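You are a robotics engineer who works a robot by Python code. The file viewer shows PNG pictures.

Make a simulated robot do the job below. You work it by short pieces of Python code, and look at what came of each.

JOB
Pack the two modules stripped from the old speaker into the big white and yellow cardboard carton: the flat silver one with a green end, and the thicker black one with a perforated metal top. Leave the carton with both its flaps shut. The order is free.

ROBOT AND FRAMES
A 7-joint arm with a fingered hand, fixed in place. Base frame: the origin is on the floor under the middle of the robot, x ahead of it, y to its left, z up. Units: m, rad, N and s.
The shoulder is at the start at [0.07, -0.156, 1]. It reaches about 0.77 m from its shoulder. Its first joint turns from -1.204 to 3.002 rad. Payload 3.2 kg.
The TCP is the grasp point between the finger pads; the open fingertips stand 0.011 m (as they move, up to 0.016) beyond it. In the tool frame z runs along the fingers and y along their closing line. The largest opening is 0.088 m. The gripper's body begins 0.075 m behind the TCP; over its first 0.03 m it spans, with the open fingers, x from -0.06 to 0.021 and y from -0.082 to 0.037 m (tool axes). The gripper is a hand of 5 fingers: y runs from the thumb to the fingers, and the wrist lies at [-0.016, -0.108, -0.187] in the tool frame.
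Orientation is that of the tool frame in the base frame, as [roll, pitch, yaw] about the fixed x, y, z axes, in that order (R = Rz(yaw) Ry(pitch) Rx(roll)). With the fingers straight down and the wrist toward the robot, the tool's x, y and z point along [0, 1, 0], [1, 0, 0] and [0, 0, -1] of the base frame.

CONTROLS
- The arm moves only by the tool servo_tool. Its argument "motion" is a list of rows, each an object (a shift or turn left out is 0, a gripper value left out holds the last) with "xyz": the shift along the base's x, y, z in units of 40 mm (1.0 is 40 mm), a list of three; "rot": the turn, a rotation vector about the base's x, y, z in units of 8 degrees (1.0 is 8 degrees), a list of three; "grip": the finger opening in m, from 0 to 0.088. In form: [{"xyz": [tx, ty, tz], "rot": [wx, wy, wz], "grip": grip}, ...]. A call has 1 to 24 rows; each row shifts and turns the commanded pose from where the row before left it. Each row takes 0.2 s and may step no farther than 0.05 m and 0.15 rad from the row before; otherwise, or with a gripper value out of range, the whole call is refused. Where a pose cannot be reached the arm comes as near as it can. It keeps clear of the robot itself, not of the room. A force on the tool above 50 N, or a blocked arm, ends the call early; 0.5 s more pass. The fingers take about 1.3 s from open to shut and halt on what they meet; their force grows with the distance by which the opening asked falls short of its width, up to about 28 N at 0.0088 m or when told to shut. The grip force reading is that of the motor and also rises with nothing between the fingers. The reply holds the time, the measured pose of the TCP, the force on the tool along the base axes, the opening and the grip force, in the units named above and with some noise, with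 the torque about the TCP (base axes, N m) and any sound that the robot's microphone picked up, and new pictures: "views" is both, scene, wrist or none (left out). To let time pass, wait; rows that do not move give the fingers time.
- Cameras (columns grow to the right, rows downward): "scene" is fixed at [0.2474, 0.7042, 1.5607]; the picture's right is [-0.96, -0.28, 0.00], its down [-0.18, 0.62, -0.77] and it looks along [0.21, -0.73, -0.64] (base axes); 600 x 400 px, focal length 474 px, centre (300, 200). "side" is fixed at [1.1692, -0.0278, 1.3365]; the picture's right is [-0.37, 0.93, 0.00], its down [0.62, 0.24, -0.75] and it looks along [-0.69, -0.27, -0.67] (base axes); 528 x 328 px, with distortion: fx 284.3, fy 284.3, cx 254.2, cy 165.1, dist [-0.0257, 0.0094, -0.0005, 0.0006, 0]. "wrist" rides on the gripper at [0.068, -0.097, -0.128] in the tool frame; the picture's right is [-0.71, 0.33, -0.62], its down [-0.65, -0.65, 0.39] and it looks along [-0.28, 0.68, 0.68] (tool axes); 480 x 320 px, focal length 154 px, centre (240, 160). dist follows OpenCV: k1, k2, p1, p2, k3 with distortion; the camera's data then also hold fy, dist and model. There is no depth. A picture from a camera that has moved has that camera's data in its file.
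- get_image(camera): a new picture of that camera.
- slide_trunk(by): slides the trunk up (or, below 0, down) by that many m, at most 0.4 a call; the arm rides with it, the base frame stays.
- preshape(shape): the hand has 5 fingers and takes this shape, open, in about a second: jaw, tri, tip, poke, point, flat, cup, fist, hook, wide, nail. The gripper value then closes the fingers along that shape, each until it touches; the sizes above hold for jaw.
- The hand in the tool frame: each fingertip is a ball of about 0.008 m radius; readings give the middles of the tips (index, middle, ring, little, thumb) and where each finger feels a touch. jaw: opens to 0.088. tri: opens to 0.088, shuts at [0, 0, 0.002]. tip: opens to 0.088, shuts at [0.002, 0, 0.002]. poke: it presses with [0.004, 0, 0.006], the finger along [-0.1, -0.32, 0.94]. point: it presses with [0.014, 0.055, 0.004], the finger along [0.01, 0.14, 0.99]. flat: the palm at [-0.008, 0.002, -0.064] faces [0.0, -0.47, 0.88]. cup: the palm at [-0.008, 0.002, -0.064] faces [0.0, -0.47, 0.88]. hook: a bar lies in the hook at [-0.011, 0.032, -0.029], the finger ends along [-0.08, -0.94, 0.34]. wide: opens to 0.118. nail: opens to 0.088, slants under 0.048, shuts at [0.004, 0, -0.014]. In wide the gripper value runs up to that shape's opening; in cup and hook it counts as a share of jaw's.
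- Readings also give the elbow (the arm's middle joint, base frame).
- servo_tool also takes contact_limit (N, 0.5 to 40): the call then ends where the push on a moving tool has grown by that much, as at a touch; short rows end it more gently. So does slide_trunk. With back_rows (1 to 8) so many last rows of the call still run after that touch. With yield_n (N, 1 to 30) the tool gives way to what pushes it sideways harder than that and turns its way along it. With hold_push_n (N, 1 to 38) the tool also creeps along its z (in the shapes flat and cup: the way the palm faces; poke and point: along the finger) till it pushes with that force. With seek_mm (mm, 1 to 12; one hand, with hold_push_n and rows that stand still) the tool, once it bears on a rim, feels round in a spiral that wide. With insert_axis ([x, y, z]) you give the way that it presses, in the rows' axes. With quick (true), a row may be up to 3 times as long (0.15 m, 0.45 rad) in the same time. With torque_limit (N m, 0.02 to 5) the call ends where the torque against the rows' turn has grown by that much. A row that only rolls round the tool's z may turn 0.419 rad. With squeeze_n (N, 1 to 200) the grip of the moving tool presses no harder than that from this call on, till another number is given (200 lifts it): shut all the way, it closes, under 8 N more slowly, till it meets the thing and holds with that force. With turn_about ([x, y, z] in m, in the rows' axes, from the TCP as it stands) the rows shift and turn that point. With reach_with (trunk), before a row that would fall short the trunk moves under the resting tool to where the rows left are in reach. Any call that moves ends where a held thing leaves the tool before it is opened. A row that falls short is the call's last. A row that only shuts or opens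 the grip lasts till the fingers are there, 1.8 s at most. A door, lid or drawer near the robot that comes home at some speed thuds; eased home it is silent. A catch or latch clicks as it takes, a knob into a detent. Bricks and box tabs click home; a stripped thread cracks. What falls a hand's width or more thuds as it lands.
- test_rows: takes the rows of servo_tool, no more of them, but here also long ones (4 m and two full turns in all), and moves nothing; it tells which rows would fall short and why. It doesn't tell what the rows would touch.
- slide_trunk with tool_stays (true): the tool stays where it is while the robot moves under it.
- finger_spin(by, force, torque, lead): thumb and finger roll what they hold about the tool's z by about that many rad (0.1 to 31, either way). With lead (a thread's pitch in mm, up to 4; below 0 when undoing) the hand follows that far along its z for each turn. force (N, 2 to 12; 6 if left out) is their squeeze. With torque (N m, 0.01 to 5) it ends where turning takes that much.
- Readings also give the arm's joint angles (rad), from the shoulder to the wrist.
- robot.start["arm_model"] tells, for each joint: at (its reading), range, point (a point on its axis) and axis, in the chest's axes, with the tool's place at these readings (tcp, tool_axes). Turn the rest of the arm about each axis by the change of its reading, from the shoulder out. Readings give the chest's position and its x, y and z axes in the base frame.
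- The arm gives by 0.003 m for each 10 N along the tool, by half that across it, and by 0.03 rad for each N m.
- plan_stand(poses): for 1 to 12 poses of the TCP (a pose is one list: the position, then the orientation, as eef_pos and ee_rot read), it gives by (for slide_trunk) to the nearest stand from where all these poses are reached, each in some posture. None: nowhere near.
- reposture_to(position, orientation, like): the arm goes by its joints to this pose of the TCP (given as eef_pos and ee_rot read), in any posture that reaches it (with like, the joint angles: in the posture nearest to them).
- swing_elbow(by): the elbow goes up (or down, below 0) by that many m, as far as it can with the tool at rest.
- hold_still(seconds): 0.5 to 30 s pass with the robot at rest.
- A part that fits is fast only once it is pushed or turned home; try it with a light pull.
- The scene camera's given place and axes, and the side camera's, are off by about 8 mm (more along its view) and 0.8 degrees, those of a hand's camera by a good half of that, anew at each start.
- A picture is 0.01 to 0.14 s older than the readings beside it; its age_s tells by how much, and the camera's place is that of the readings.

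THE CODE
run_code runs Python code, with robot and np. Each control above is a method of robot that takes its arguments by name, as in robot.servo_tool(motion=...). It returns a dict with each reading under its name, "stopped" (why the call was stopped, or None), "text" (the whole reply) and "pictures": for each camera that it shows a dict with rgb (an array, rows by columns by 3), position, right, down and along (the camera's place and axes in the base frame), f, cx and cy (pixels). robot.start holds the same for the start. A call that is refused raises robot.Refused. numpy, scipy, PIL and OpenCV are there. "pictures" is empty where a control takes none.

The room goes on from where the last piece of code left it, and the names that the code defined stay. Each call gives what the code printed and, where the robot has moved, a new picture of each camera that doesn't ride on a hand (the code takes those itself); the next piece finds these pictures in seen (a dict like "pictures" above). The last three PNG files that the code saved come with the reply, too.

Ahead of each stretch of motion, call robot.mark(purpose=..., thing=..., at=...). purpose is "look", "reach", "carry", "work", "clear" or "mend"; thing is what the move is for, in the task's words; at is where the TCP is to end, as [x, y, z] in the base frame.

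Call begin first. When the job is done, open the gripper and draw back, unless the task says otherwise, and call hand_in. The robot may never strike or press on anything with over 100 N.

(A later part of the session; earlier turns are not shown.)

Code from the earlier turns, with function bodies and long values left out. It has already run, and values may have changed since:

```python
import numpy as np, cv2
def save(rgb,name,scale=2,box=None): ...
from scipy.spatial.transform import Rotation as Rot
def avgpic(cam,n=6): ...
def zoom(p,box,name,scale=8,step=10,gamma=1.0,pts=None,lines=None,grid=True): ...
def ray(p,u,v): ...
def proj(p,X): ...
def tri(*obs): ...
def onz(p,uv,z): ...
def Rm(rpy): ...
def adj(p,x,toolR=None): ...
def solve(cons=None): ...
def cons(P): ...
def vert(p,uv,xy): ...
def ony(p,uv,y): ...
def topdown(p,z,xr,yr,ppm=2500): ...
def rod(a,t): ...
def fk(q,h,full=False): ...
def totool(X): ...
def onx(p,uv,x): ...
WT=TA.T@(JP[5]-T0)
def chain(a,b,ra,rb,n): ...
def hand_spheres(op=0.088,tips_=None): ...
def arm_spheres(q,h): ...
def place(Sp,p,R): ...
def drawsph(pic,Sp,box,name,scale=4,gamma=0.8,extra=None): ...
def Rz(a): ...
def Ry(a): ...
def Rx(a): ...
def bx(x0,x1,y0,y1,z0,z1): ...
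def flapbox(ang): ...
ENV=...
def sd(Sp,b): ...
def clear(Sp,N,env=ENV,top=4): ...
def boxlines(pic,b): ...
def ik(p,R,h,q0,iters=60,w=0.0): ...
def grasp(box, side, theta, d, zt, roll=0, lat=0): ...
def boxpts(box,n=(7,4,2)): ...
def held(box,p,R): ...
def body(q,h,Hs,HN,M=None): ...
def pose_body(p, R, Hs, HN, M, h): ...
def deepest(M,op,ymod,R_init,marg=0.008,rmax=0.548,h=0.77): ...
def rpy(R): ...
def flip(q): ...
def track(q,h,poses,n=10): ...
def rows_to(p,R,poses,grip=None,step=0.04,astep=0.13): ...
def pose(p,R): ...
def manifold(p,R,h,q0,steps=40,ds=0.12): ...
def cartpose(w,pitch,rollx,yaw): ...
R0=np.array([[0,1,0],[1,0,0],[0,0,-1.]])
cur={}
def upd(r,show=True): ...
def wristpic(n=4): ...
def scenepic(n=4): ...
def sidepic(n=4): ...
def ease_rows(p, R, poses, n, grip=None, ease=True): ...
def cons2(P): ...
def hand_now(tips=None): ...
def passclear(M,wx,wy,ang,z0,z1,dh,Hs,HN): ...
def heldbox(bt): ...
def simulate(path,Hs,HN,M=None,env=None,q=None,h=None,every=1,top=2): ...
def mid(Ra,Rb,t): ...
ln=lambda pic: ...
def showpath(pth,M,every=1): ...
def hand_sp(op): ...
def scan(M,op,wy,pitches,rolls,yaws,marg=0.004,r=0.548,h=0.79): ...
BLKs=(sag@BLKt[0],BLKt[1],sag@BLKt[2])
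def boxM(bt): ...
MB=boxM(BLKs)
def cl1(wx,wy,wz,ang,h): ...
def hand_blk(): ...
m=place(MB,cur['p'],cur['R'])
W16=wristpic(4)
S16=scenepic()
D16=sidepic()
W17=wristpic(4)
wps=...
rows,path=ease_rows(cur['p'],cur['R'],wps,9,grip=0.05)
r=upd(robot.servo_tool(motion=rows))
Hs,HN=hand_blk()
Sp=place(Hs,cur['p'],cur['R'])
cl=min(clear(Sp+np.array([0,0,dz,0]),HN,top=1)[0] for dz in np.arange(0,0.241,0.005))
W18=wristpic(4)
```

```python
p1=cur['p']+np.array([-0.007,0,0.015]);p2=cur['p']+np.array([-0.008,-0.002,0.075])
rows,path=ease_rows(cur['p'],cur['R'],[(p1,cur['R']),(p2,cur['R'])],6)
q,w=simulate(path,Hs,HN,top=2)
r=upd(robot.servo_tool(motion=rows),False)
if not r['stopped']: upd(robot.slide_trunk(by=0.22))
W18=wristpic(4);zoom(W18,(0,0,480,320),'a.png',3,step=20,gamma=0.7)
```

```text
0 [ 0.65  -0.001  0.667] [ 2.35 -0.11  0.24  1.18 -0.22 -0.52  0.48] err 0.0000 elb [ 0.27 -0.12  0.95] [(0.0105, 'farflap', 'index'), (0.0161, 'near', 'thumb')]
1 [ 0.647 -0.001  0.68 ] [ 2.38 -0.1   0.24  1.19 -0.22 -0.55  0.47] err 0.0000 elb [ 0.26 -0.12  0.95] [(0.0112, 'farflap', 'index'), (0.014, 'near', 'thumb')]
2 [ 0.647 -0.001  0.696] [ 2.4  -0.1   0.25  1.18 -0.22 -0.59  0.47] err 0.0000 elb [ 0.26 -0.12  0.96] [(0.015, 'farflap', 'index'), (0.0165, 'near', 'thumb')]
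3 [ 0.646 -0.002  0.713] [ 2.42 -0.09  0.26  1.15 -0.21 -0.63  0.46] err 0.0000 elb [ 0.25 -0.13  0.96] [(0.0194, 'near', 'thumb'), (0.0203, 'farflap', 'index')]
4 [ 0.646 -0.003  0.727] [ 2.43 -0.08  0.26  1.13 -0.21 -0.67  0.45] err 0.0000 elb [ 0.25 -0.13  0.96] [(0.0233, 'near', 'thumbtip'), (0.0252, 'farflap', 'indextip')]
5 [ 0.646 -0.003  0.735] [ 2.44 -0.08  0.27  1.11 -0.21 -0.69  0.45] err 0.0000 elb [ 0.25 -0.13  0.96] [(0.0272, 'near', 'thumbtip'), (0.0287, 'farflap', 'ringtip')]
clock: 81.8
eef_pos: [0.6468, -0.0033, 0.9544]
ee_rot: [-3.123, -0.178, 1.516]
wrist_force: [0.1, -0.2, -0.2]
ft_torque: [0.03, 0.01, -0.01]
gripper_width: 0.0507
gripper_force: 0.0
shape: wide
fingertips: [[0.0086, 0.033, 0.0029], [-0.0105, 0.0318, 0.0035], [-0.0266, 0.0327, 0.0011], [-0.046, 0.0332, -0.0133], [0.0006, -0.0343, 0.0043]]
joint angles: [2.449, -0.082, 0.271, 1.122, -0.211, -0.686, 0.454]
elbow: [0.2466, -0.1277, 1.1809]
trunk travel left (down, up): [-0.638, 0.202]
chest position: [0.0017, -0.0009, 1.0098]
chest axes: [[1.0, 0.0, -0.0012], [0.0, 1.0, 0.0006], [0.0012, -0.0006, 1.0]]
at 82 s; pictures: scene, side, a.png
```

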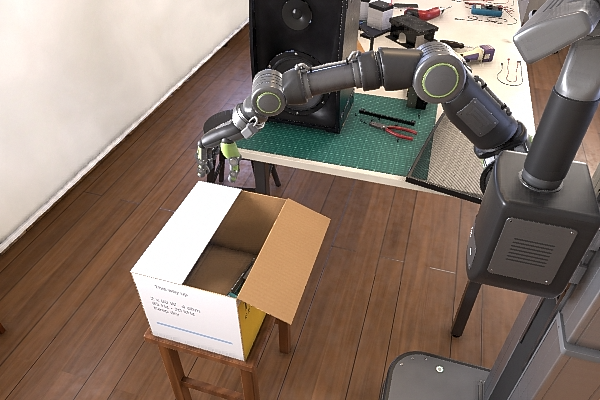

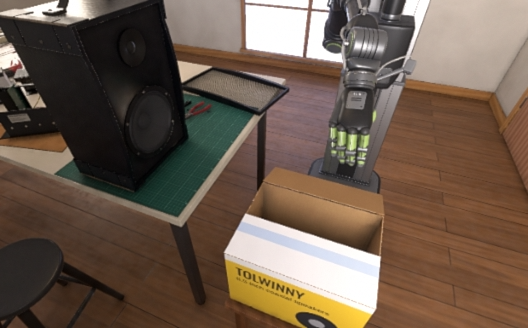

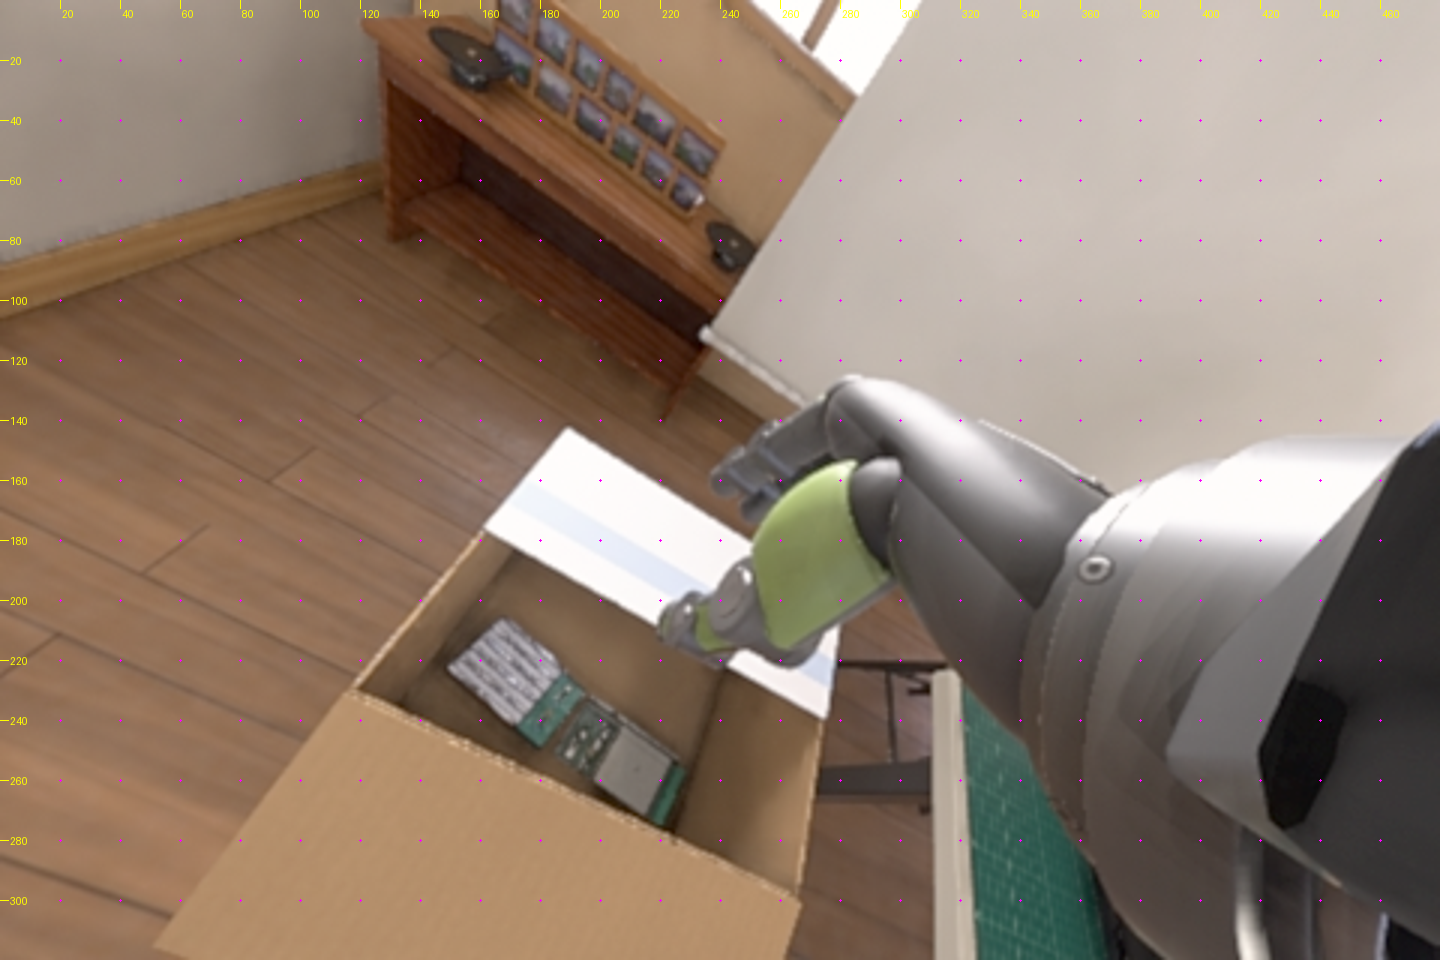

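```python
def flap_pose(tip_xz,pitch,tip,y=-0.066,yaw=0):
    R=Rz(np.radians(yaw))@Ry(np.radians(pitch))@R0
    return np.array([tip_xz[0],y,tip_xz[1]])-R@tip,R
tipg=np.array([-0.01,0.089,-0.028])
Hq,HqN=hand_sp(0.118)
for pit in(-8,0):
    wp=[flap_pose(a,b,tipg) for a,b in[((0.52,0.80),0),((0.425,0.69),pit),((0.43,0.65),pit),((0.475,0.638),pit),((0.47,0.74),pit),((0.57,0.82),pit+5),((0.68,0.725),15)]]
    rr=rows_to(cur['p'],cur['R'],wp,step=9,astep=9);print(pit,robot.test_rows(motion=rr)['text'][:300])
    q=cur['q']
    for p_,R_ in wp:
        q,e=track(q,cur['h'],[(p_,R_)],15)[-1];print('  ',q.round(2),round(e,4),'elb',fk(q,cur['h'],True)[2][3].round(2),'wr',fk(q,cur['h'],True)[2][5].round(2))
robot.mark(purpose='reach',thing='open flap of the carton',at=flap_pose((0.475,0.638),-5,tipg)[0].tolist())
r=upd(robot.preshape(shape='flat'))
S19=scenepic();zoom(S19,(160,60,310,200),'a.png',7,gamma=0.8,pts=proj(S19,cur['p']+cur['tips']@cur['R'].T))
D19=sidepic();zoom(D19,(300,20,430,190),'b.png',6,gamma=0.8,pts=proj(D19,cur['p']+cur['tips']@cur['R'].T))
```

```text
-8 every row is in reach
fingertips at the last pose, as now bent (base frame): [[0.617, -0.047, 0.711], [0.617, -0.066, 0.711], [0.618, -0.083, 0.714], [0.621, -0.101, 0.728], [0.552, -0.056, 0.728]]
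   [ 2.82 -0.37  0.26  2.34  0.04  0.21  0.41] 0.0 elb [ 0.17 -0.06  1.22] wr [ 0.32 -0.07  0.96]
   [ 2.16 -0.37  0.31  2.43  0.42  1.09  0.1 ] 0.0 elb [ 0.28 -0.06  1.12] wr [ 0.21 -0.07  0.82]
   [ 1.96 -0.37  0.23  2.29  0.39  1.14  0.09] 0.0 elb [ 0.29 -0.06  1.07] wr [ 0.21 -0.07  0.78]
   [ 1.94 -0.35  0.17  2.14  0.35  1.    0.06] 0.0 elb [ 0.3  -0.07  1.07] wr [ 0.26 -0.07  0.77]
   [ 2.43 -0.26  0.33  2.45  0.41  0.85  0.01] 0.0 elb [ 0.25 -0.08  1.17] wr [ 0.25 -0.07  0.87]
   [ 2.72 -0.24  0.21  2.18  0.47  0.19 -0.15] 0.0 elb [ 0.19 -0.09  1.22] wr [ 0.37 -0.07  0.97]
   [ 2.12 -0.36 -0.14  1.29  0.45 -0.47 -0.07] 0.0 elb [ 0.29 -0.07  1.11] wr [ 0.53 -0.07  0.93]
0 every row is in reach
fingertips at the last pose, as now bent (base frame): [[0.617, -0.047, 0.711], [0.617, -0.066, 0.711], [0.618, -0.083, 0.714], [0.621, -0.101, 0.728], [0.552, -0.056, 0.728]]
   [ 2.82 -0.37  0.26  2.34  0.04  0.21  0.41] 0.0 elb [ 0.17 -0.06  1.22] wr [ 0.32 -0.07  0.96]
   [ 2.35 -0.37  0.33  2.47  0.39  0.81  0.13] 0.0 elb [ 0.25 -0.06  1.15] wr [ 0.23 -0.07  0.85]
   [ 2.13 -0.37  0.25  2.34  0.37  0.88  0.11] 0.0 elb [ 0.28 -0.06  1.11] wr [ 0.23 -0.07  0.81]
   [ 2.09 -0.35  0.18  2.18  0.33  0.76  0.08] 0.0 elb [ 0.29 -0.07  1.1 ] wr [ 0.28 -0.07  0.8 ]
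   [ 2.59 -0.28  0.32  2.45  0.39  0.55  0.03] 0.0 elb [ 0.22 -0.08  1.2 ] wr [ 0.27 -0.07  0.9 ]
   [ 2.76 -0.29  0.17  2.09  0.39 -0.09 -0.06] 0.0 elb [ 0.18 -0.08  1.22] wr [ 0.39 -0.07  1.  ]
   [ 2.12 -0.32 -0.1   1.29  0.34 -0.46 -0.01] 0.0 elb [ 0.29 -0.08  1.11] wr [ 0.53 -0.07  0.93]
clock: 82.8
eef_pos: [0.6471, -0.0035, 0.9549]
ee_rot: [-3.125, -0.178, 1.516]
wrist_force: [0.5, 0.3, -0.3]
ft_torque: [0.01, 0.0, 0.0]
gripper_width: 0.0
gripper_force: 0.0
shape: flat
fingertips: [[0.0123, 0.0776, -0.0201], [-0.0117, 0.0864, -0.0144], [-0.0341, 0.076, -0.017], [-0.0564, 0.0579, -0.0295], [0.0431, 0.0383, -0.0403]]
joint angles: [2.449, -0.082, 0.271, 1.121, -0.211, -0.686, 0.454]
elbow: [0.2466, -0.1277, 1.1809]
trunk travel left (down, up): [-0.638, 0.202]
chest position: [0.0016, -0.0009, 1.0099]
chest axes: [[1.0, 0.0, -0.0011], [0.0, 1.0, 0.0006], [0.0011, -0.0006, 1.0]]
at 83 s; pictures: scene, side, a.png, b.png
```

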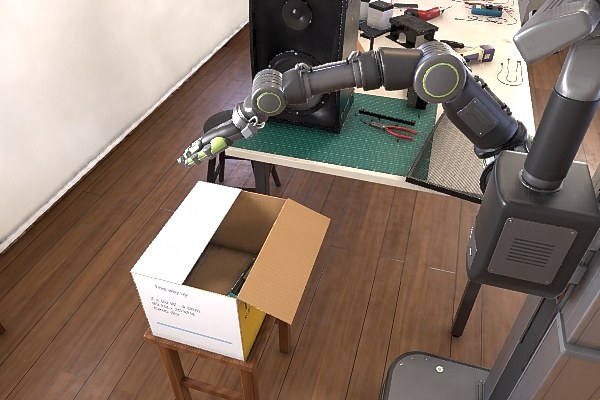

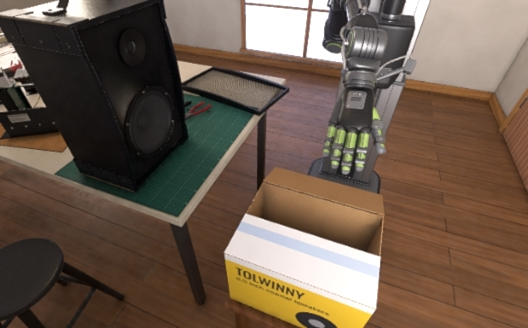

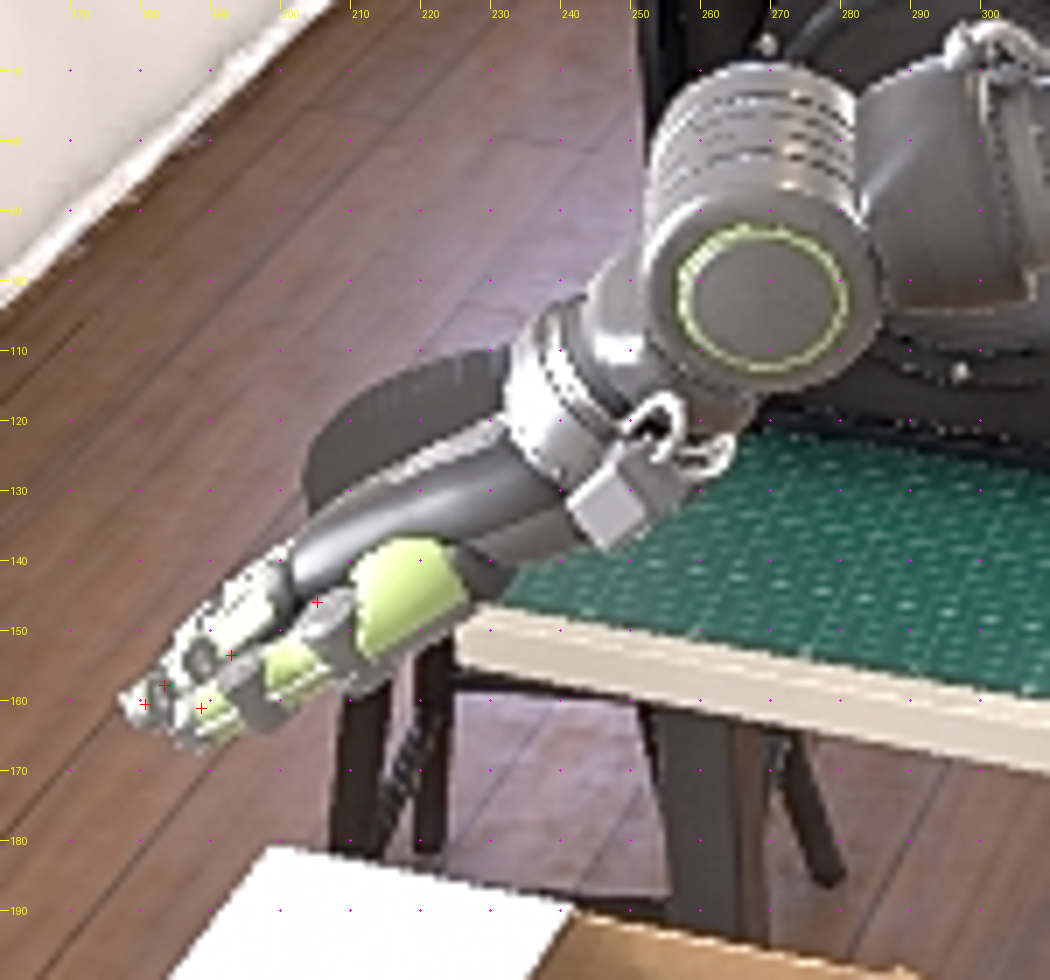

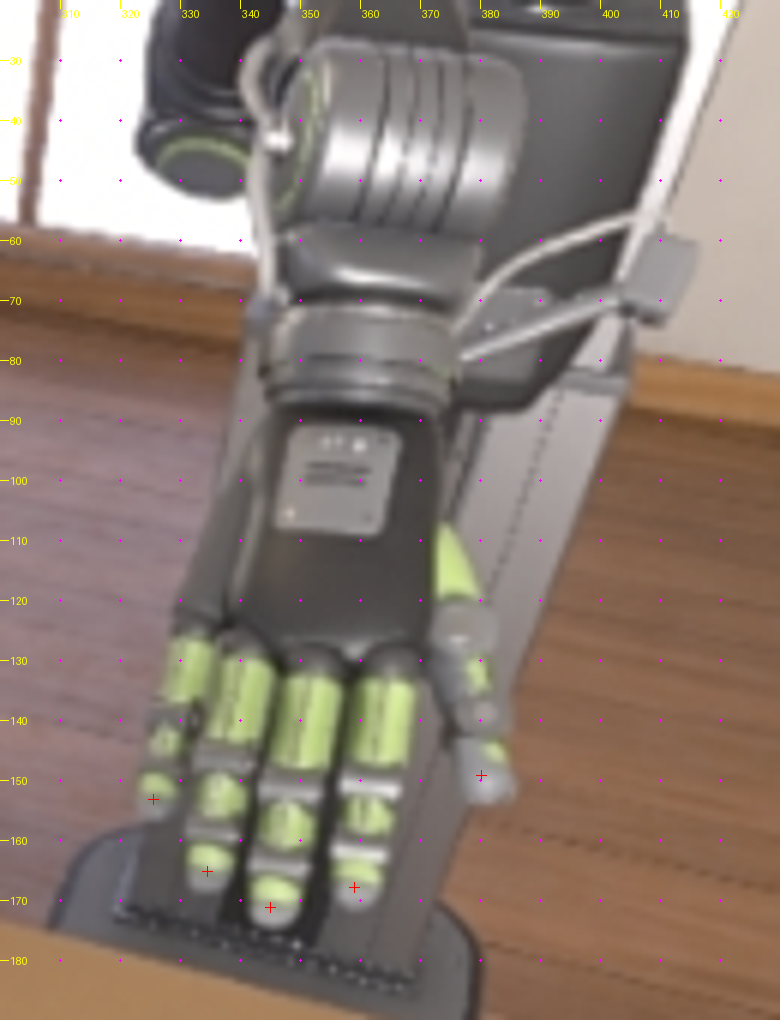

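```python
def hand_flat(T):
    L=[];N=[]
    def add(s,n): L.extend(s);N.extend([n]*len(s))
    for nm,m,t in zip(['index','middle','ring','little'],[(0.010,0.025,-0.07),(-0.011,0.025,-0.071),(-0.032,0.023,-0.072),(-0.051,0.018,-0.075)],T):
        add(chain(m,t,0.012,0.008,14)[:-1],nm);add([np.r_[t,0.008]],nm+'tip')
    add(chain((0.01,-0.03,-0.075),T[4],0.018,0.009,8),'thumb')
    H0,N0=hand_sp(0.08)
    for s,n in zip(H0,N0):
        if n in('palm','cuff','cam','stalk'): add([s],n)
    return np.array(L),N
TF=np.array(cur['tips']);tipF=np.array([-0.0117,0.088,-0.018]);TF[1]=tipF
Hf,HfN=hand_flat(TF)
HX,HZ=0.578,0.710;YF=-0.03
def arc_tip(al,pit):
    a=np.radians(al);u=np.array([-np.cos(a),np.sin(a)]);n=np.array([-np.sin(a),-np.cos(a)]);s=np.radians(40+pit);H=np.array([HX,HZ])
    if a>=s: return H+0.105*u+0.010*n
    f=np.array([np.cos(s),-np.sin(s)]);m=np.array([-np.sin(s),-np.cos(s)])
    return H+0.135*u+0.03*f+0.0105*m
def pit_of(al): return np.interp(al,[-25,0,45,100,150,180],[-18,-22,-22,-10,3,8])
def arc_pose(al): return flap_pose(arc_tip(al,pit_of(al)),pit_of(al),tipF,YF)
app=[flap_pose(a,b,tipF,YF) for a,b in[((0.58,0.85),-6),((0.495,0.745),-14),((0.432,0.688),-18),((0.424,0.660),-18),((0.440,0.645),-18),(arc_tip(-24,-18),-18)]]
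print(arc_tip(-24,-18),arc_tip(-20,-18))
rows_a,path_a=ease_rows(cur['p'],cur['R'],app[:3],14)
rows_b,path_b=ease_rows(*app[2],app[3:],7,ease=False)
envF=dict(ENV,nearflap=flapbox(-20));envF.pop('floor')
q,w=simulate(path_a+path_b,Hf,HfN,env=envF,every=2)
als=np.r_[np.arange(-16,181,8.0)]
envG={k:v for k,v in envF.items() if k!='nearflap'}
for al in als:
    p_,R_=arc_pose(al);q,e=track(q,cur['h'],[(p_,R_)],3)[-1];Sp,N=body(q,cur['h'],Hf,HfN);d=sd(Sp,flapbox(al))
    print(al,q.round(2),'%.4f'%e,'flap %.4f'%d.min(),N[d.argmin()],clear(Sp,N,envG,1))
print(robot.test_rows(motion=rows_a+rows_b)['text'][:400])
print(robot.test_rows(motion=rows_to(cur['p'],cur['R'],app+[arc_pose(a) for a in np.arange(-10,181,12)],step=9,astep=9))['text'][:400])
```

```text
[0.4786 0.6341] [0.475  0.6429]
1 [ 0.611 -0.008  0.93 ] [ 2.6  -0.1   0.25  1.43 -0.23 -0.5   0.5 ] err 0.0000 elb [ 0.22 -0.12  1.21] [(0.2242, 'farflap', 'ringtip'), (0.2396, 'grille', 'upper')]
3 [ 0.557 -0.015  0.886] [ 2.76 -0.2   0.22  1.8  -0.24 -0.25  0.58] err 0.0000 elb [ 0.19 -0.1   1.22] [(0.1904, 'near', 'ringtip'), (0.192, 'nearflap', 'ringtip')]
5 [ 0.508 -0.018  0.838] [ 2.85 -0.37  0.25  2.06 -1.38 -0.02  1.84] err 0.0000 elb [ 0.16 -0.06  1.22] [(0.1418, 'near', 'ringtip'), (0.142, 'nearflap', 'ringtip')]
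7 [ 0.467 -0.018  0.785] [ 2.63 -0.03  0.44  2.25 -2.28 -0.56  2.51] err 0.0000 elb [ 0.21 -0.14  1.21] [(0.099, 'near', 'middletip'), (0.0996, 'nearflap', 'middletip')]
9 [ 0.429 -0.018  0.726] [ 2.38 -0.05  0.46  2.33 -2.55 -0.91  2.77] err 0.0000 elb [ 0.26 -0.13  1.17] [(0.0628, 'nearflap', 'middletip'), (0.0739, 'near', 'middletip')]
11 [ 0.385 -0.018  0.674] [ 2.11 -0.17  0.44  2.33 -2.64 -1.23  2.95] err 0.0000 elb [ 0.29 -0.1   1.11] [(0.0338, 'nearflap', 'ringtip'), (0.1025, 'near', 'middletip')]
13 [ 0.354 -0.018  0.644] [ 1.89 -0.19  0.42  2.3  -2.7  -1.44  2.97] err 0.0000 elb [ 0.31 -0.1   1.06] [(0.0209, 'nearflap', 'middletip'), (0.135, 'near', 'middletip')]
15 [ 0.346 -0.018  0.618] [ 1.77 -0.2   0.38  2.22 -2.73 -1.49  2.97] err 0.0000 elb [ 0.31 -0.1   1.03] [(0.0186, 'nearflap', 'middletip'), (0.143, 'near', 'middletip')]
17 [ 0.363 -0.018  0.6  ] [ 1.72 -0.2   0.34  2.13 -2.76 -1.43  2.97] err 0.0000 elb [ 0.31 -0.1   1.02] [(0.0125, 'nearflap', 'middletip'), (0.1262, 'near', 'middletip')]
19 [ 0.387 -0.018  0.591] [ 1.72 -0.19  0.32  2.05 -2.78 -1.35  2.95] err 0.0000 elb [ 0.31 -0.1   1.02] [(0.0106, 'nearflap', 'middle'), (0.1023, 'near', 'middletip')]
20 [ 0.4   -0.018  0.59 ] [ 1.72 -0.18  0.31  2.01 -2.78 -1.31  2.94] err 0.0000 elb [ 0.31 -0.1   1.02] [(0.0061, 'nearflap', 'middle'), (0.0884, 'near', 'middletip')]
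-16.0 [ 1.77 -0.18  0.33  2.07 -2.77 -1.36  2.95] 0.0000 flap -0.0002 middle [(0.0944, 'near', 'middletip')]
-8.0 [ 1.81 -0.18  0.35  2.14 -2.76 -1.4   2.95] 0.0000 flap -0.0005 middle [(0.0978, 'near', 'middletip')]
0.0 [ 1.87 -0.17  0.37  2.19 -2.75 -1.42  2.94] 0.0000 flap -0.0007 middle [(0.0987, 'near', 'middletip')]
8.0 [ 1.94 -0.15  0.4   2.25 -2.73 -1.41  2.93] 0.0000 flap -0.0008 middle [(0.0974, 'near', 'middletip')]
16.0 [ 2.02 -0.12  0.43  2.3  -2.71 -1.38  2.9 ] 0.0000 flap -0.0009 middle [(0.0947, 'near', 'middletip')]
24.0 [ 2.09 -0.09  0.45  2.33 -2.7  -1.35  2.88] 0.0000 flap 0.0000 middletip [(0.094, 'near', 'middletip')]
32.0 [ 2.15 -0.06  0.47  2.35 -2.68 -1.31  2.86] 0.0000 flap 0.0000 middletip [(0.0939, 'near', 'middletip')]
40.0 [ 2.21 -0.04  0.48  2.37 -2.67 -1.27  2.83] 0.0000 flap 0.0000 middletip [(0.0939, 'near', 'middletip')]
48.0 [ 2.27 -0.01  0.49  2.37 -2.65 -1.2   2.79] 0.0000 flap 0.0000 middletip [(0.0939, 'near', 'middletip')]
56.0 [ 2.34  0.03  0.49  2.37 -2.61 -1.11  2.73] 0.0000 flap 0.0000 middletip [(0.094, 'near', 'middletip')]
64.0 [ 2.4   0.07  0.49  2.35 -2.56 -1.01  2.67] 0.0000 flap 0.0000 middletip [(0.0942, 'near', 'middletip')]
72.0 [ 2.44  0.09  0.49  2.32 -2.51 -0.91  2.61] 0.0000 flap 0.0000 middletip [(0.0945, 'near', 'middletip')]
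80.0 [ 2.47  0.09  0.48  2.27 -2.45 -0.82  2.54] 0.0000 flap 0.0000 middletip [(0.0944, 'near', 'ringtip')]
88.0 [ 2.49  0.09  0.47  2.21 -2.39 -0.73  2.47] 0.0000 flap 0.0000 middletip [(0.0934, 'near', 'ringtip')]
96.0 [ 2.5   0.07  0.45  2.15 -2.32 -0.64  2.4 ] 0.0000 flap 0.0000 middletip [(0.0925, 'near', 'ringtip')]
104.0 [ 2.5   0.05  0.43  2.07 -2.23 -0.55  2.32] 0.0000 flap 0.0000 middletip [(0.0914, 'near', 'ringtip')]
112.0 [ 2.5   0.01  0.4   2.   -2.11 -0.46  2.22] 0.0000 flap 0.0000 middletip [(0.0896, 'near', 'ringtip')]
120.0 [ 2.48 -0.05  0.36  1.91 -1.97 -0.37  2.11] 0.0000 flap 0.0000 middletip [(0.0878, 'near', 'ringtip')]
128.0 [ 2.46 -0.11  0.31  1.83 -1.76 -0.29  1.93] 0.0000 flap 0.0000 middletip [(0.0862, 'near', 'ringtip')]
136.0 [ 2.4  -0.09  0.31  1.74 -1.53 -0.29  1.67] 0.0000 flap -0.0000 middletip [(0.0847, 'near', 'ringtip')]
144.0 [ 2.32 -0.02  0.36  1.65 -1.41 -0.36  1.47] 0.0000 flap -0.0000 middletip [(0.078, 'farflap', 'middletip')]
152.0 [ 2.25  0.03  0.4   1.57 -1.34 -0.41  1.33] 0.0000 flap 0.0000 middletip [(0.0633, 'farflap', 'middletip')]
160.0 [ 2.18  0.05  0.43  1.5  -1.31 -0.44  1.25] 0.0000 flap 0.0000 middletip [(0.0488, 'farflap', 'middletip')]
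168.0 [ 2.11  0.06  0.45  1.43 -1.28 -0.47  1.19] 0.0000 flap 0.0000 middletip [(0.0351, 'farflap', 'middletip')]
176.0 [ 2.05  0.07  0.47  1.37 -1.25 -0.49  1.13] 0.0000 flap 0.0000 middletip [(0.0239, 'farflap', 'middletip')]
every row is in reach
fingertips at the last pose, as now bent (base frame): [[0.467, -0.006, 0.634], [0.476, -0.029, 0.632], [0.466, -0.052, 0.63], [0.445, -0.074, 0.636], [0.425, 0.025, 0.641]]
every row is in reach
fingertips at the last pose, as now bent (base frame): [[0.669, -0.006, 0.742], [0.676, -0.029, 0.736], [0.667, -0.052, 0.739], [0.65, -0.074, 0.753], [0.634, 0.025, 0.766]]
at 83 s; pictures: scene, side
```

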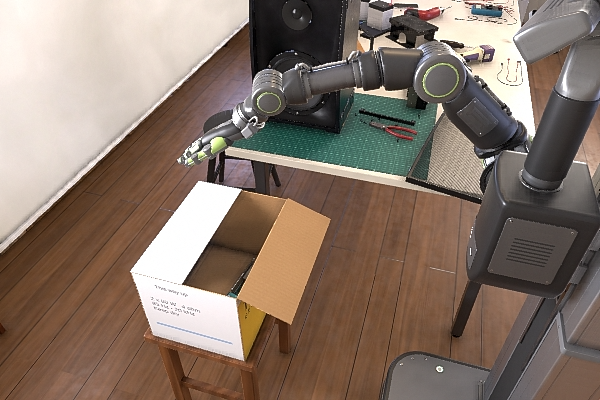

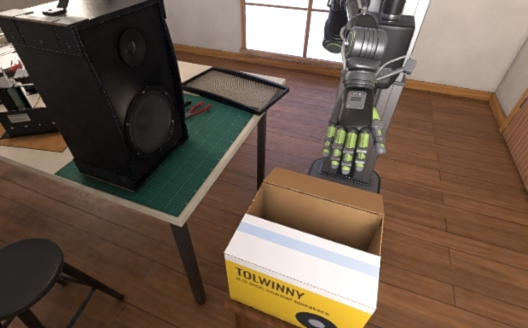

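```python
def build(YF_,yaw):
    def ap(al): return flap_pose(arc_tip(al,pit_of(al)),pit_of(al),tipF,YF_,yaw)
    app=[flap_pose(a,b,tipF,YF_,yaw) for a,b in[((0.58,0.85),-6),((0.495,0.745),-14),((0.432,0.690),-18),((0.424,0.660),-18),((0.440,0.643),-18),(arc_tip(-25,-18),-18)]]
    return ap,app
def pit_of(al): return np.interp(al,[-25,0,45,100,150,180],[-18,-22,-22,-12,0,4])
for YF_,yaw in[(-0.03,8),(-0.03,14),(-0.015,14)]:
    ap,app=build(YF_,yaw);pa=ease_rows(cur['p'],cur['R'],app[:3],14)[1]+ease_rows(*app[2],app[3:],7,ease=False)[1]+[ap(a) for a in np.arange(-16,181,8.)]
    q=cur['q'].copy();Q=[]
    for p_,R_ in pa:
        q,e=track(q,cur['h'],[(p_,R_)],4)[-1];Q.append(np.r_[q,e])
    Q=np.array(Q);print(YF_,yaw,'min',Q.min(0).round(2),'max',Q.max(0).round(3),'maxstep',np.abs(np.diff(Q,axis=0)).max(0).round(2),'travel',np.abs(np.diff(Q,axis=0)).sum(0).round(1))
```

```text
-0.03 8 min [ 1.77 -0.37  0.04  1.24 -0.28 -0.61 -0.21  0.  ] max [ 2.823 -0.063  0.331  2.419  0.353  1.42   0.519  0.   ] maxstep [0.17 0.1  0.03 0.2  0.22 0.2  0.17 0.  ] travel [2.6 0.7 0.8 2.8 0.9 3.8 0.8 0. ]
-0.03 14 min [ 1.77 -0.37  0.06  1.24 -0.34 -0.61  0.03  0.  ] max [ 2.783 -0.019  0.269  2.433  0.156  1.422  0.441  0.   ] maxstep [0.16 0.11 0.03 0.2  0.13 0.19 0.13 0.  ] travel [2.6 0.7 0.5 2.9 1.  3.8 0.5 0. ]
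-0.015 14 min [ 1.77 -0.37  0.11  1.24 -0.32 -0.61 -0.08  0.  ] max [ 2.786 -0.043  0.285  2.416  0.202  1.408  0.444  0.   ] maxstep [0.16 0.11 0.03 0.2  0.16 0.19 0.12 0.  ] travel [2.6 0.6 0.6 2.8 0.8 3.8 0.6 0. ]
at 83 s; pictures: none, as the robot has not moved
```

```python
ap,app=build(-0.03,13)
ra,pa=ease_rows(cur['p'],cur['R'],app[:3],15,ease=False);rb,pb=ease_rows(*app[2],app[3:],7,ease=False)
# gentle start and a slowing run-in
r0=ra[0];ra=[{k:(np.array(v)*f).tolist() for k,v in r0.items()} for f in(0.35,0.65)]+ra[1:]
rows=ra+rb
q,w=simulate(pa+pb,Hf,HfN,env=envF,every=4);print(w)
t=robot.test_rows(motion=rows)['text'];print(t)
if t.startswith('every row') and w[0]>0.004:
    robot.mark(purpose='reach',thing='open flap of the carton',at=pb[-1][0].tolist())
    r=upd(robot.servo_tool(motion=rows));print('err',cur['p']-pb[-1][0],cur['p']+cur['tips']@cur['R'].T)
    W20=wristpic(4);zoom(W20,(0,0,480,320),'a.png',3,step=20,gamma=0.7,lines=boxlines(W20,flapbox(-20)))
    S20=scenepic();zoom(S20,(200,150,480,360),'b.png',5,gamma=0.8)
```

```text
3 [ 0.556 -0.03   0.885] [ 2.73 -0.03  0.23  1.83 -0.3  -0.21  0.4 ] err 0.0000 elb [ 0.19 -0.14  1.23] [(0.1906, 'near', 'ringtip'), (0.1923, 'nearflap', 'ringtip')]
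7 [ 0.479 -0.038  0.803] [ 2.78 -0.24  0.19  2.24 -0.27  0.29  0.4 ] err 0.0000 elb [ 0.18 -0.09  1.22] [(0.1114, 'near', 'ringtip'), (0.1118, 'nearflap', 'ringtip')]
11 [ 0.414 -0.037  0.707] [ 2.42 -0.37  0.22  2.39  0.09  0.91  0.16] err 0.0000 elb [ 0.24 -0.06  1.16] [(0.0502, 'nearflap', 'ringtip'), (0.0782, 'near', 'middletip')]
15 [ 0.347 -0.036  0.631] [ 1.91 -0.37  0.19  2.33  0.18  1.41  0.03] err 0.0000 elb [ 0.3  -0.06  1.06] [(0.019, 'nearflap', 'middletip'), (0.1416, 'near', 'middletip')]
19 [ 0.373 -0.036  0.593] [ 1.77 -0.36  0.1   2.14  0.14  1.34  0.03] err 0.0000 elb [ 0.3  -0.06  1.03] [(0.0141, 'nearflap', 'middle'), (0.1153, 'near', 'middletip')]
21 [ 0.401 -0.036  0.588] [ 1.77 -0.35  0.08  2.05  0.12  1.25  0.03] err 0.0000 elb [ 0.3  -0.07  1.03] [(0.0072, 'nearflap', 'middle'), (0.0875, 'near', 'middletip')]
(0.0072, 'nearflap', 'middle')
every row is in reach
fingertips at the last pose, as now bent (base frame): [[0.463, -0.009, 0.632], [0.477, -0.029, 0.63], [0.473, -0.054, 0.628], [0.457, -0.08, 0.634], [0.415, 0.012, 0.639]]
clock: 87.8
eef_pos: [0.3994, -0.0359, 0.589]
ee_rot: [2.825, -0.001, 1.792]
wrist_force: [-0.3, 0.5, 1.3]
ft_torque: [0.01, 0.03, 0.02]
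gripper_width: 0.0833
gripper_force: 0.2
shape: flat
fingertips: [[0.0127, 0.0805, -0.0237], [-0.0112, 0.0876, -0.0168], [-0.0353, 0.0825, -0.0241], [-0.0585, 0.0636, -0.035], [0.0372, 0.0441, -0.0421]]
joint angles: [1.749, -0.136, 0.166, 2.056, 0.031, 1.269, -0.155]
elbow: [0.3176, -0.1177, 1.0276]
joints allow a turn about the tool's z of: [5.061, -1.396]
trunk travel left (down, up): [-0.638, 0.202]
chest position: [0.0008, -0.0003, 1.0115]
chest axes: [[1.0, 0.0, -0.0007], [0.0, 1.0, 0.0007], [0.0007, -0.0007, 1.0]]
err [-0.0014  0.0003  0.0013] [[ 0.4641 -0.0084  0.6366]
 [ 0.478  -0.0298  0.6322]
 [ 0.4763 -0.0548  0.6376]
 [ 0.4606 -0.0822  0.642 ]
 [ 0.4193  0.0067  0.6428]]
at 88 s; pictures: scene, side, a.png, b.png
```

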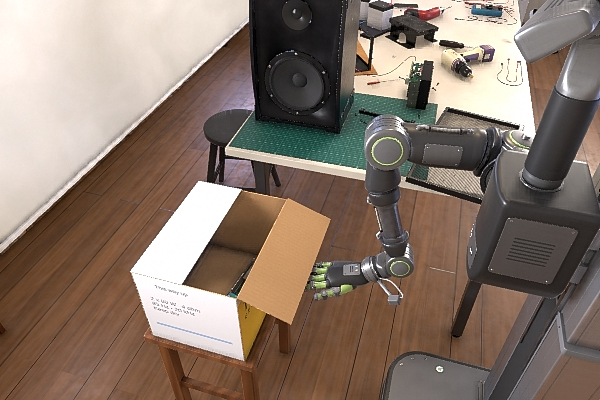

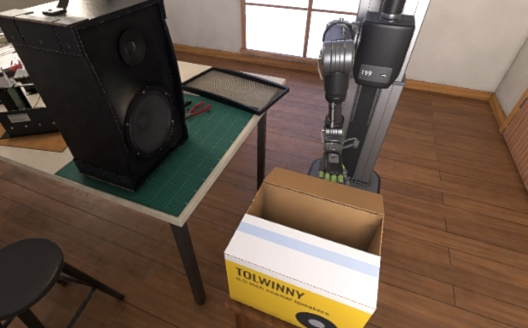

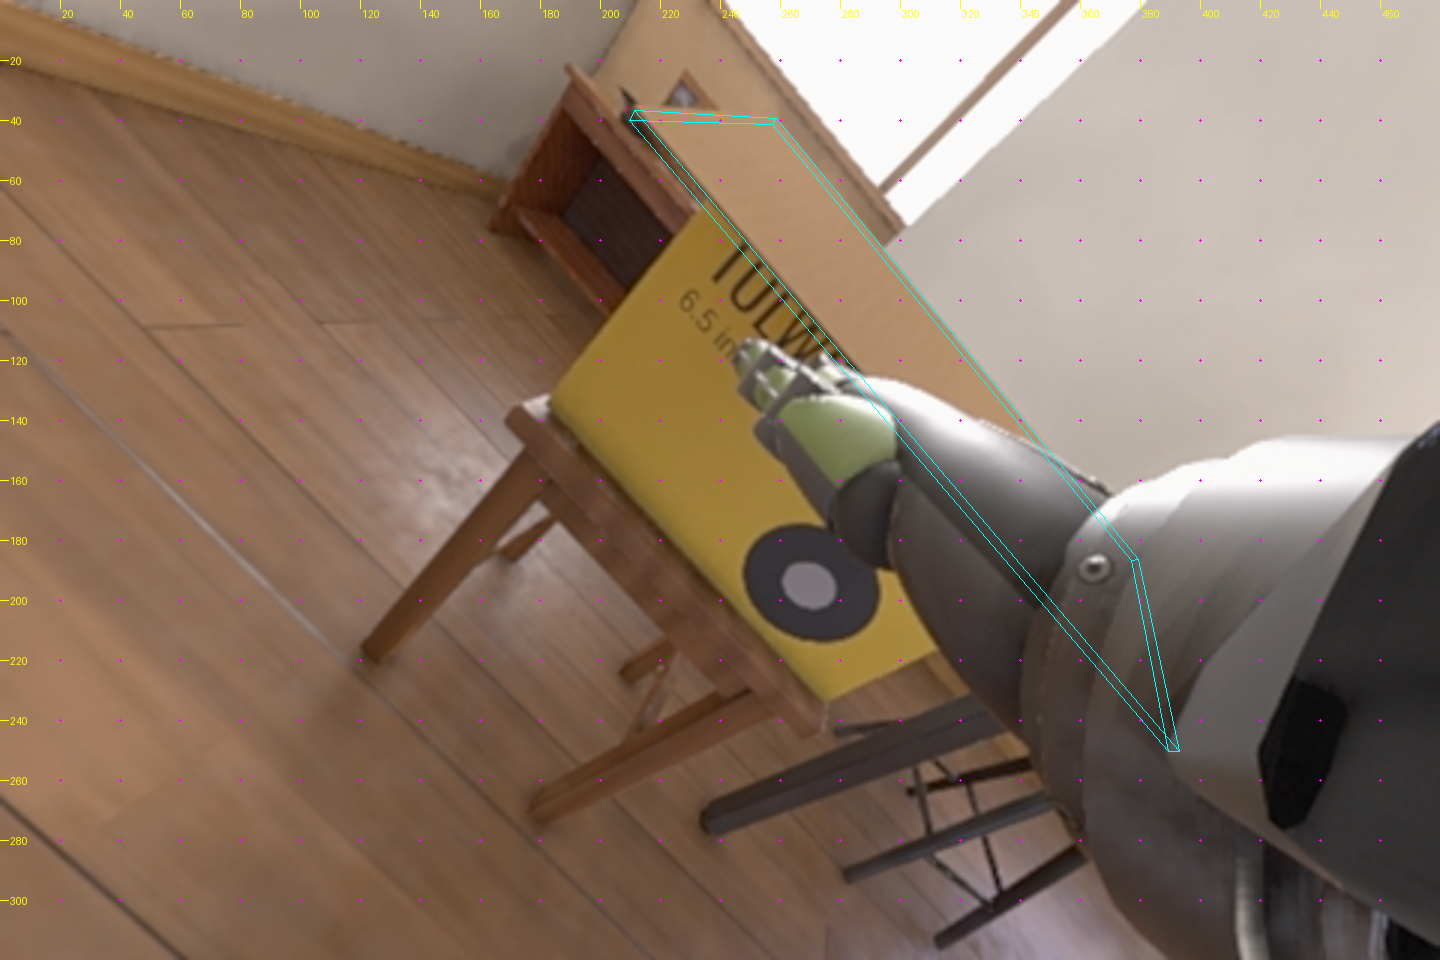

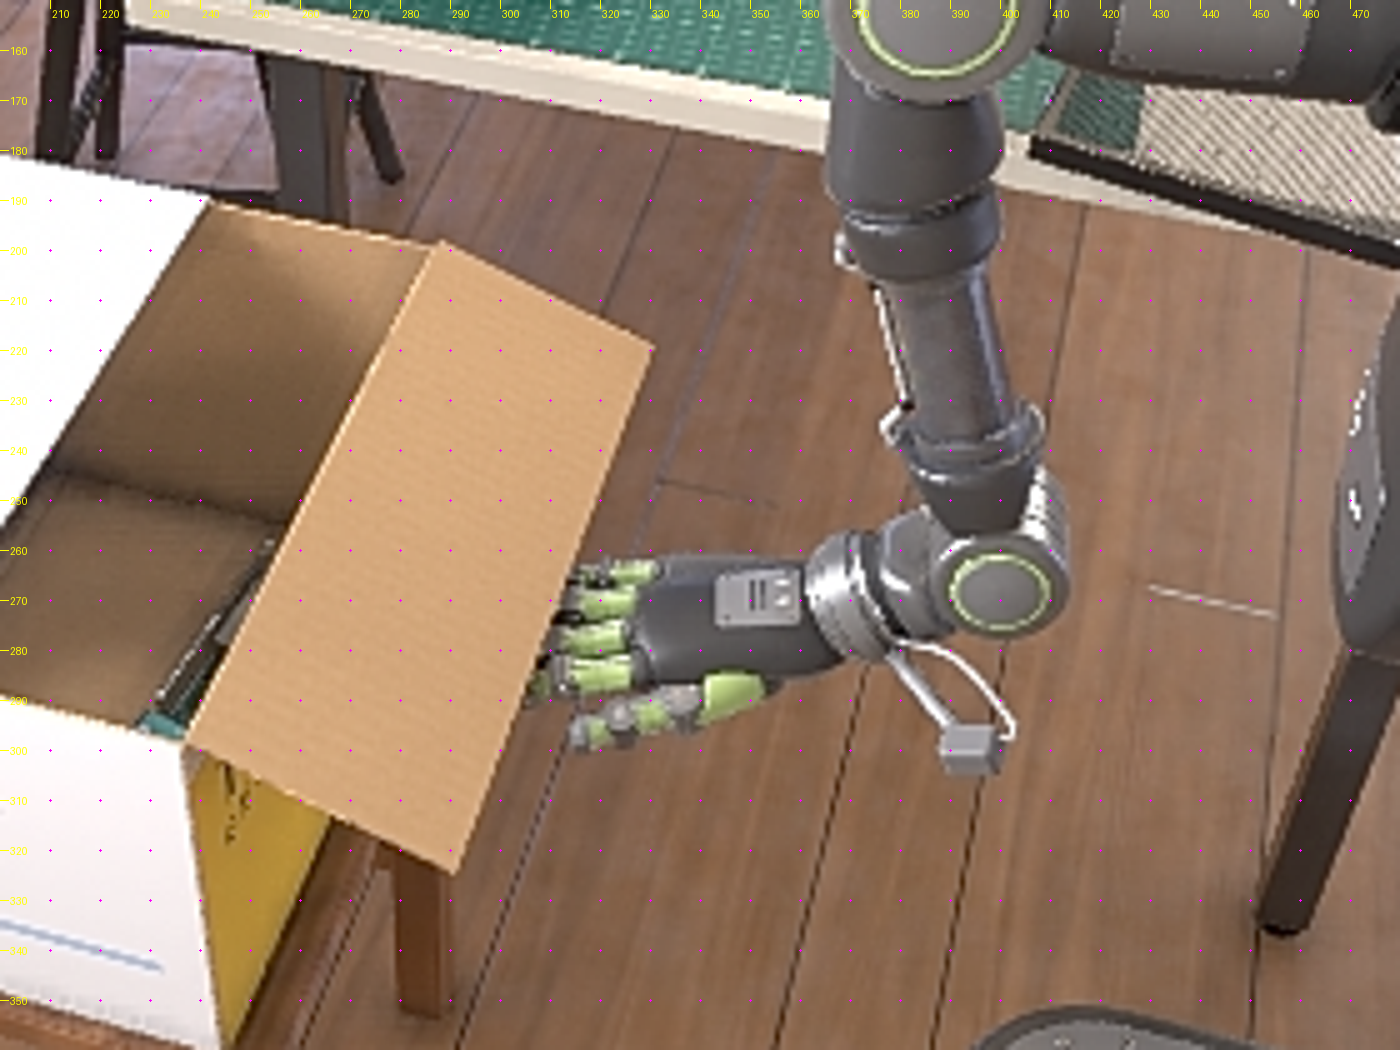

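```python
def path_rows(p,R,poses):
    rows=[]
    for p2,R2 in poses:
        rows.append({'xyz':((p2-p)/0.04).tolist(),'rot':(np.degrees(Rot.from_matrix(R2@R.T).as_rotvec())/8).tolist()});p,R=p2,R2
    return rows
als=[-22,-18,-13,-7,0,7,14,21,28,35,42,49,55]
rows=path_rows(cur['p'],cur['R'],[ap(a) for a in als])
robot.mark(purpose='work',thing='open flap of the carton',at=ap(180)[0].tolist())
r=upd(robot.servo_tool(motion=rows))
S21=scenepic();zoom(S21,(120,120,420,370),'a.png',4.5,gamma=0.8,lines=boxlines(S21,flapbox(55))+boxlines(S21,ENV['endL']))
D21=sidepic();zoom(D21,(210,90,420,328),'b.png',4.5,gamma=0.8,lines=boxlines(D21,flapbox(55))+boxlines(D21,ENV['farflap']))
```

```text
clock: 90.9
eef_pos: [0.4346, -0.0355, 0.7425]
ee_rot: [2.792, 0.0, 1.799]
wrist_force: [-0.8, -0.6, -0.2]
ft_torque: [-0.02, 0.0, 0.01]
gripper_width: 0.0833
gripper_force: 0.1
shape: flat
fingertips: [[0.0127, 0.0805, -0.0237], [-0.0101, 0.0873, -0.0166], [-0.0342, 0.0814, -0.0228], [-0.0585, 0.0636, -0.035], [0.0372, 0.0441, -0.0421]]
touch: [-, [-0.0163, 0.096, -0.0154], -, -, -]
joint angles: [2.416, -0.009, 0.271, 2.417, 0.093, 0.99, -0.206]
elbow: [0.2537, -0.1476, 1.1777]
joints allow a turn about the tool's z of: [5.934, -2.269]
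trunk travel left (down, up): [-0.638, 0.202]
chest position: [0.0006, -0.0004, 1.0115]
chest axes: [[1.0, 0.0, -0.0005], [0.0, 1.0, 0.0008], [0.0005, -0.0008, 1.0]]
at 91 s; pictures: scene, side, a.png, b.png
```

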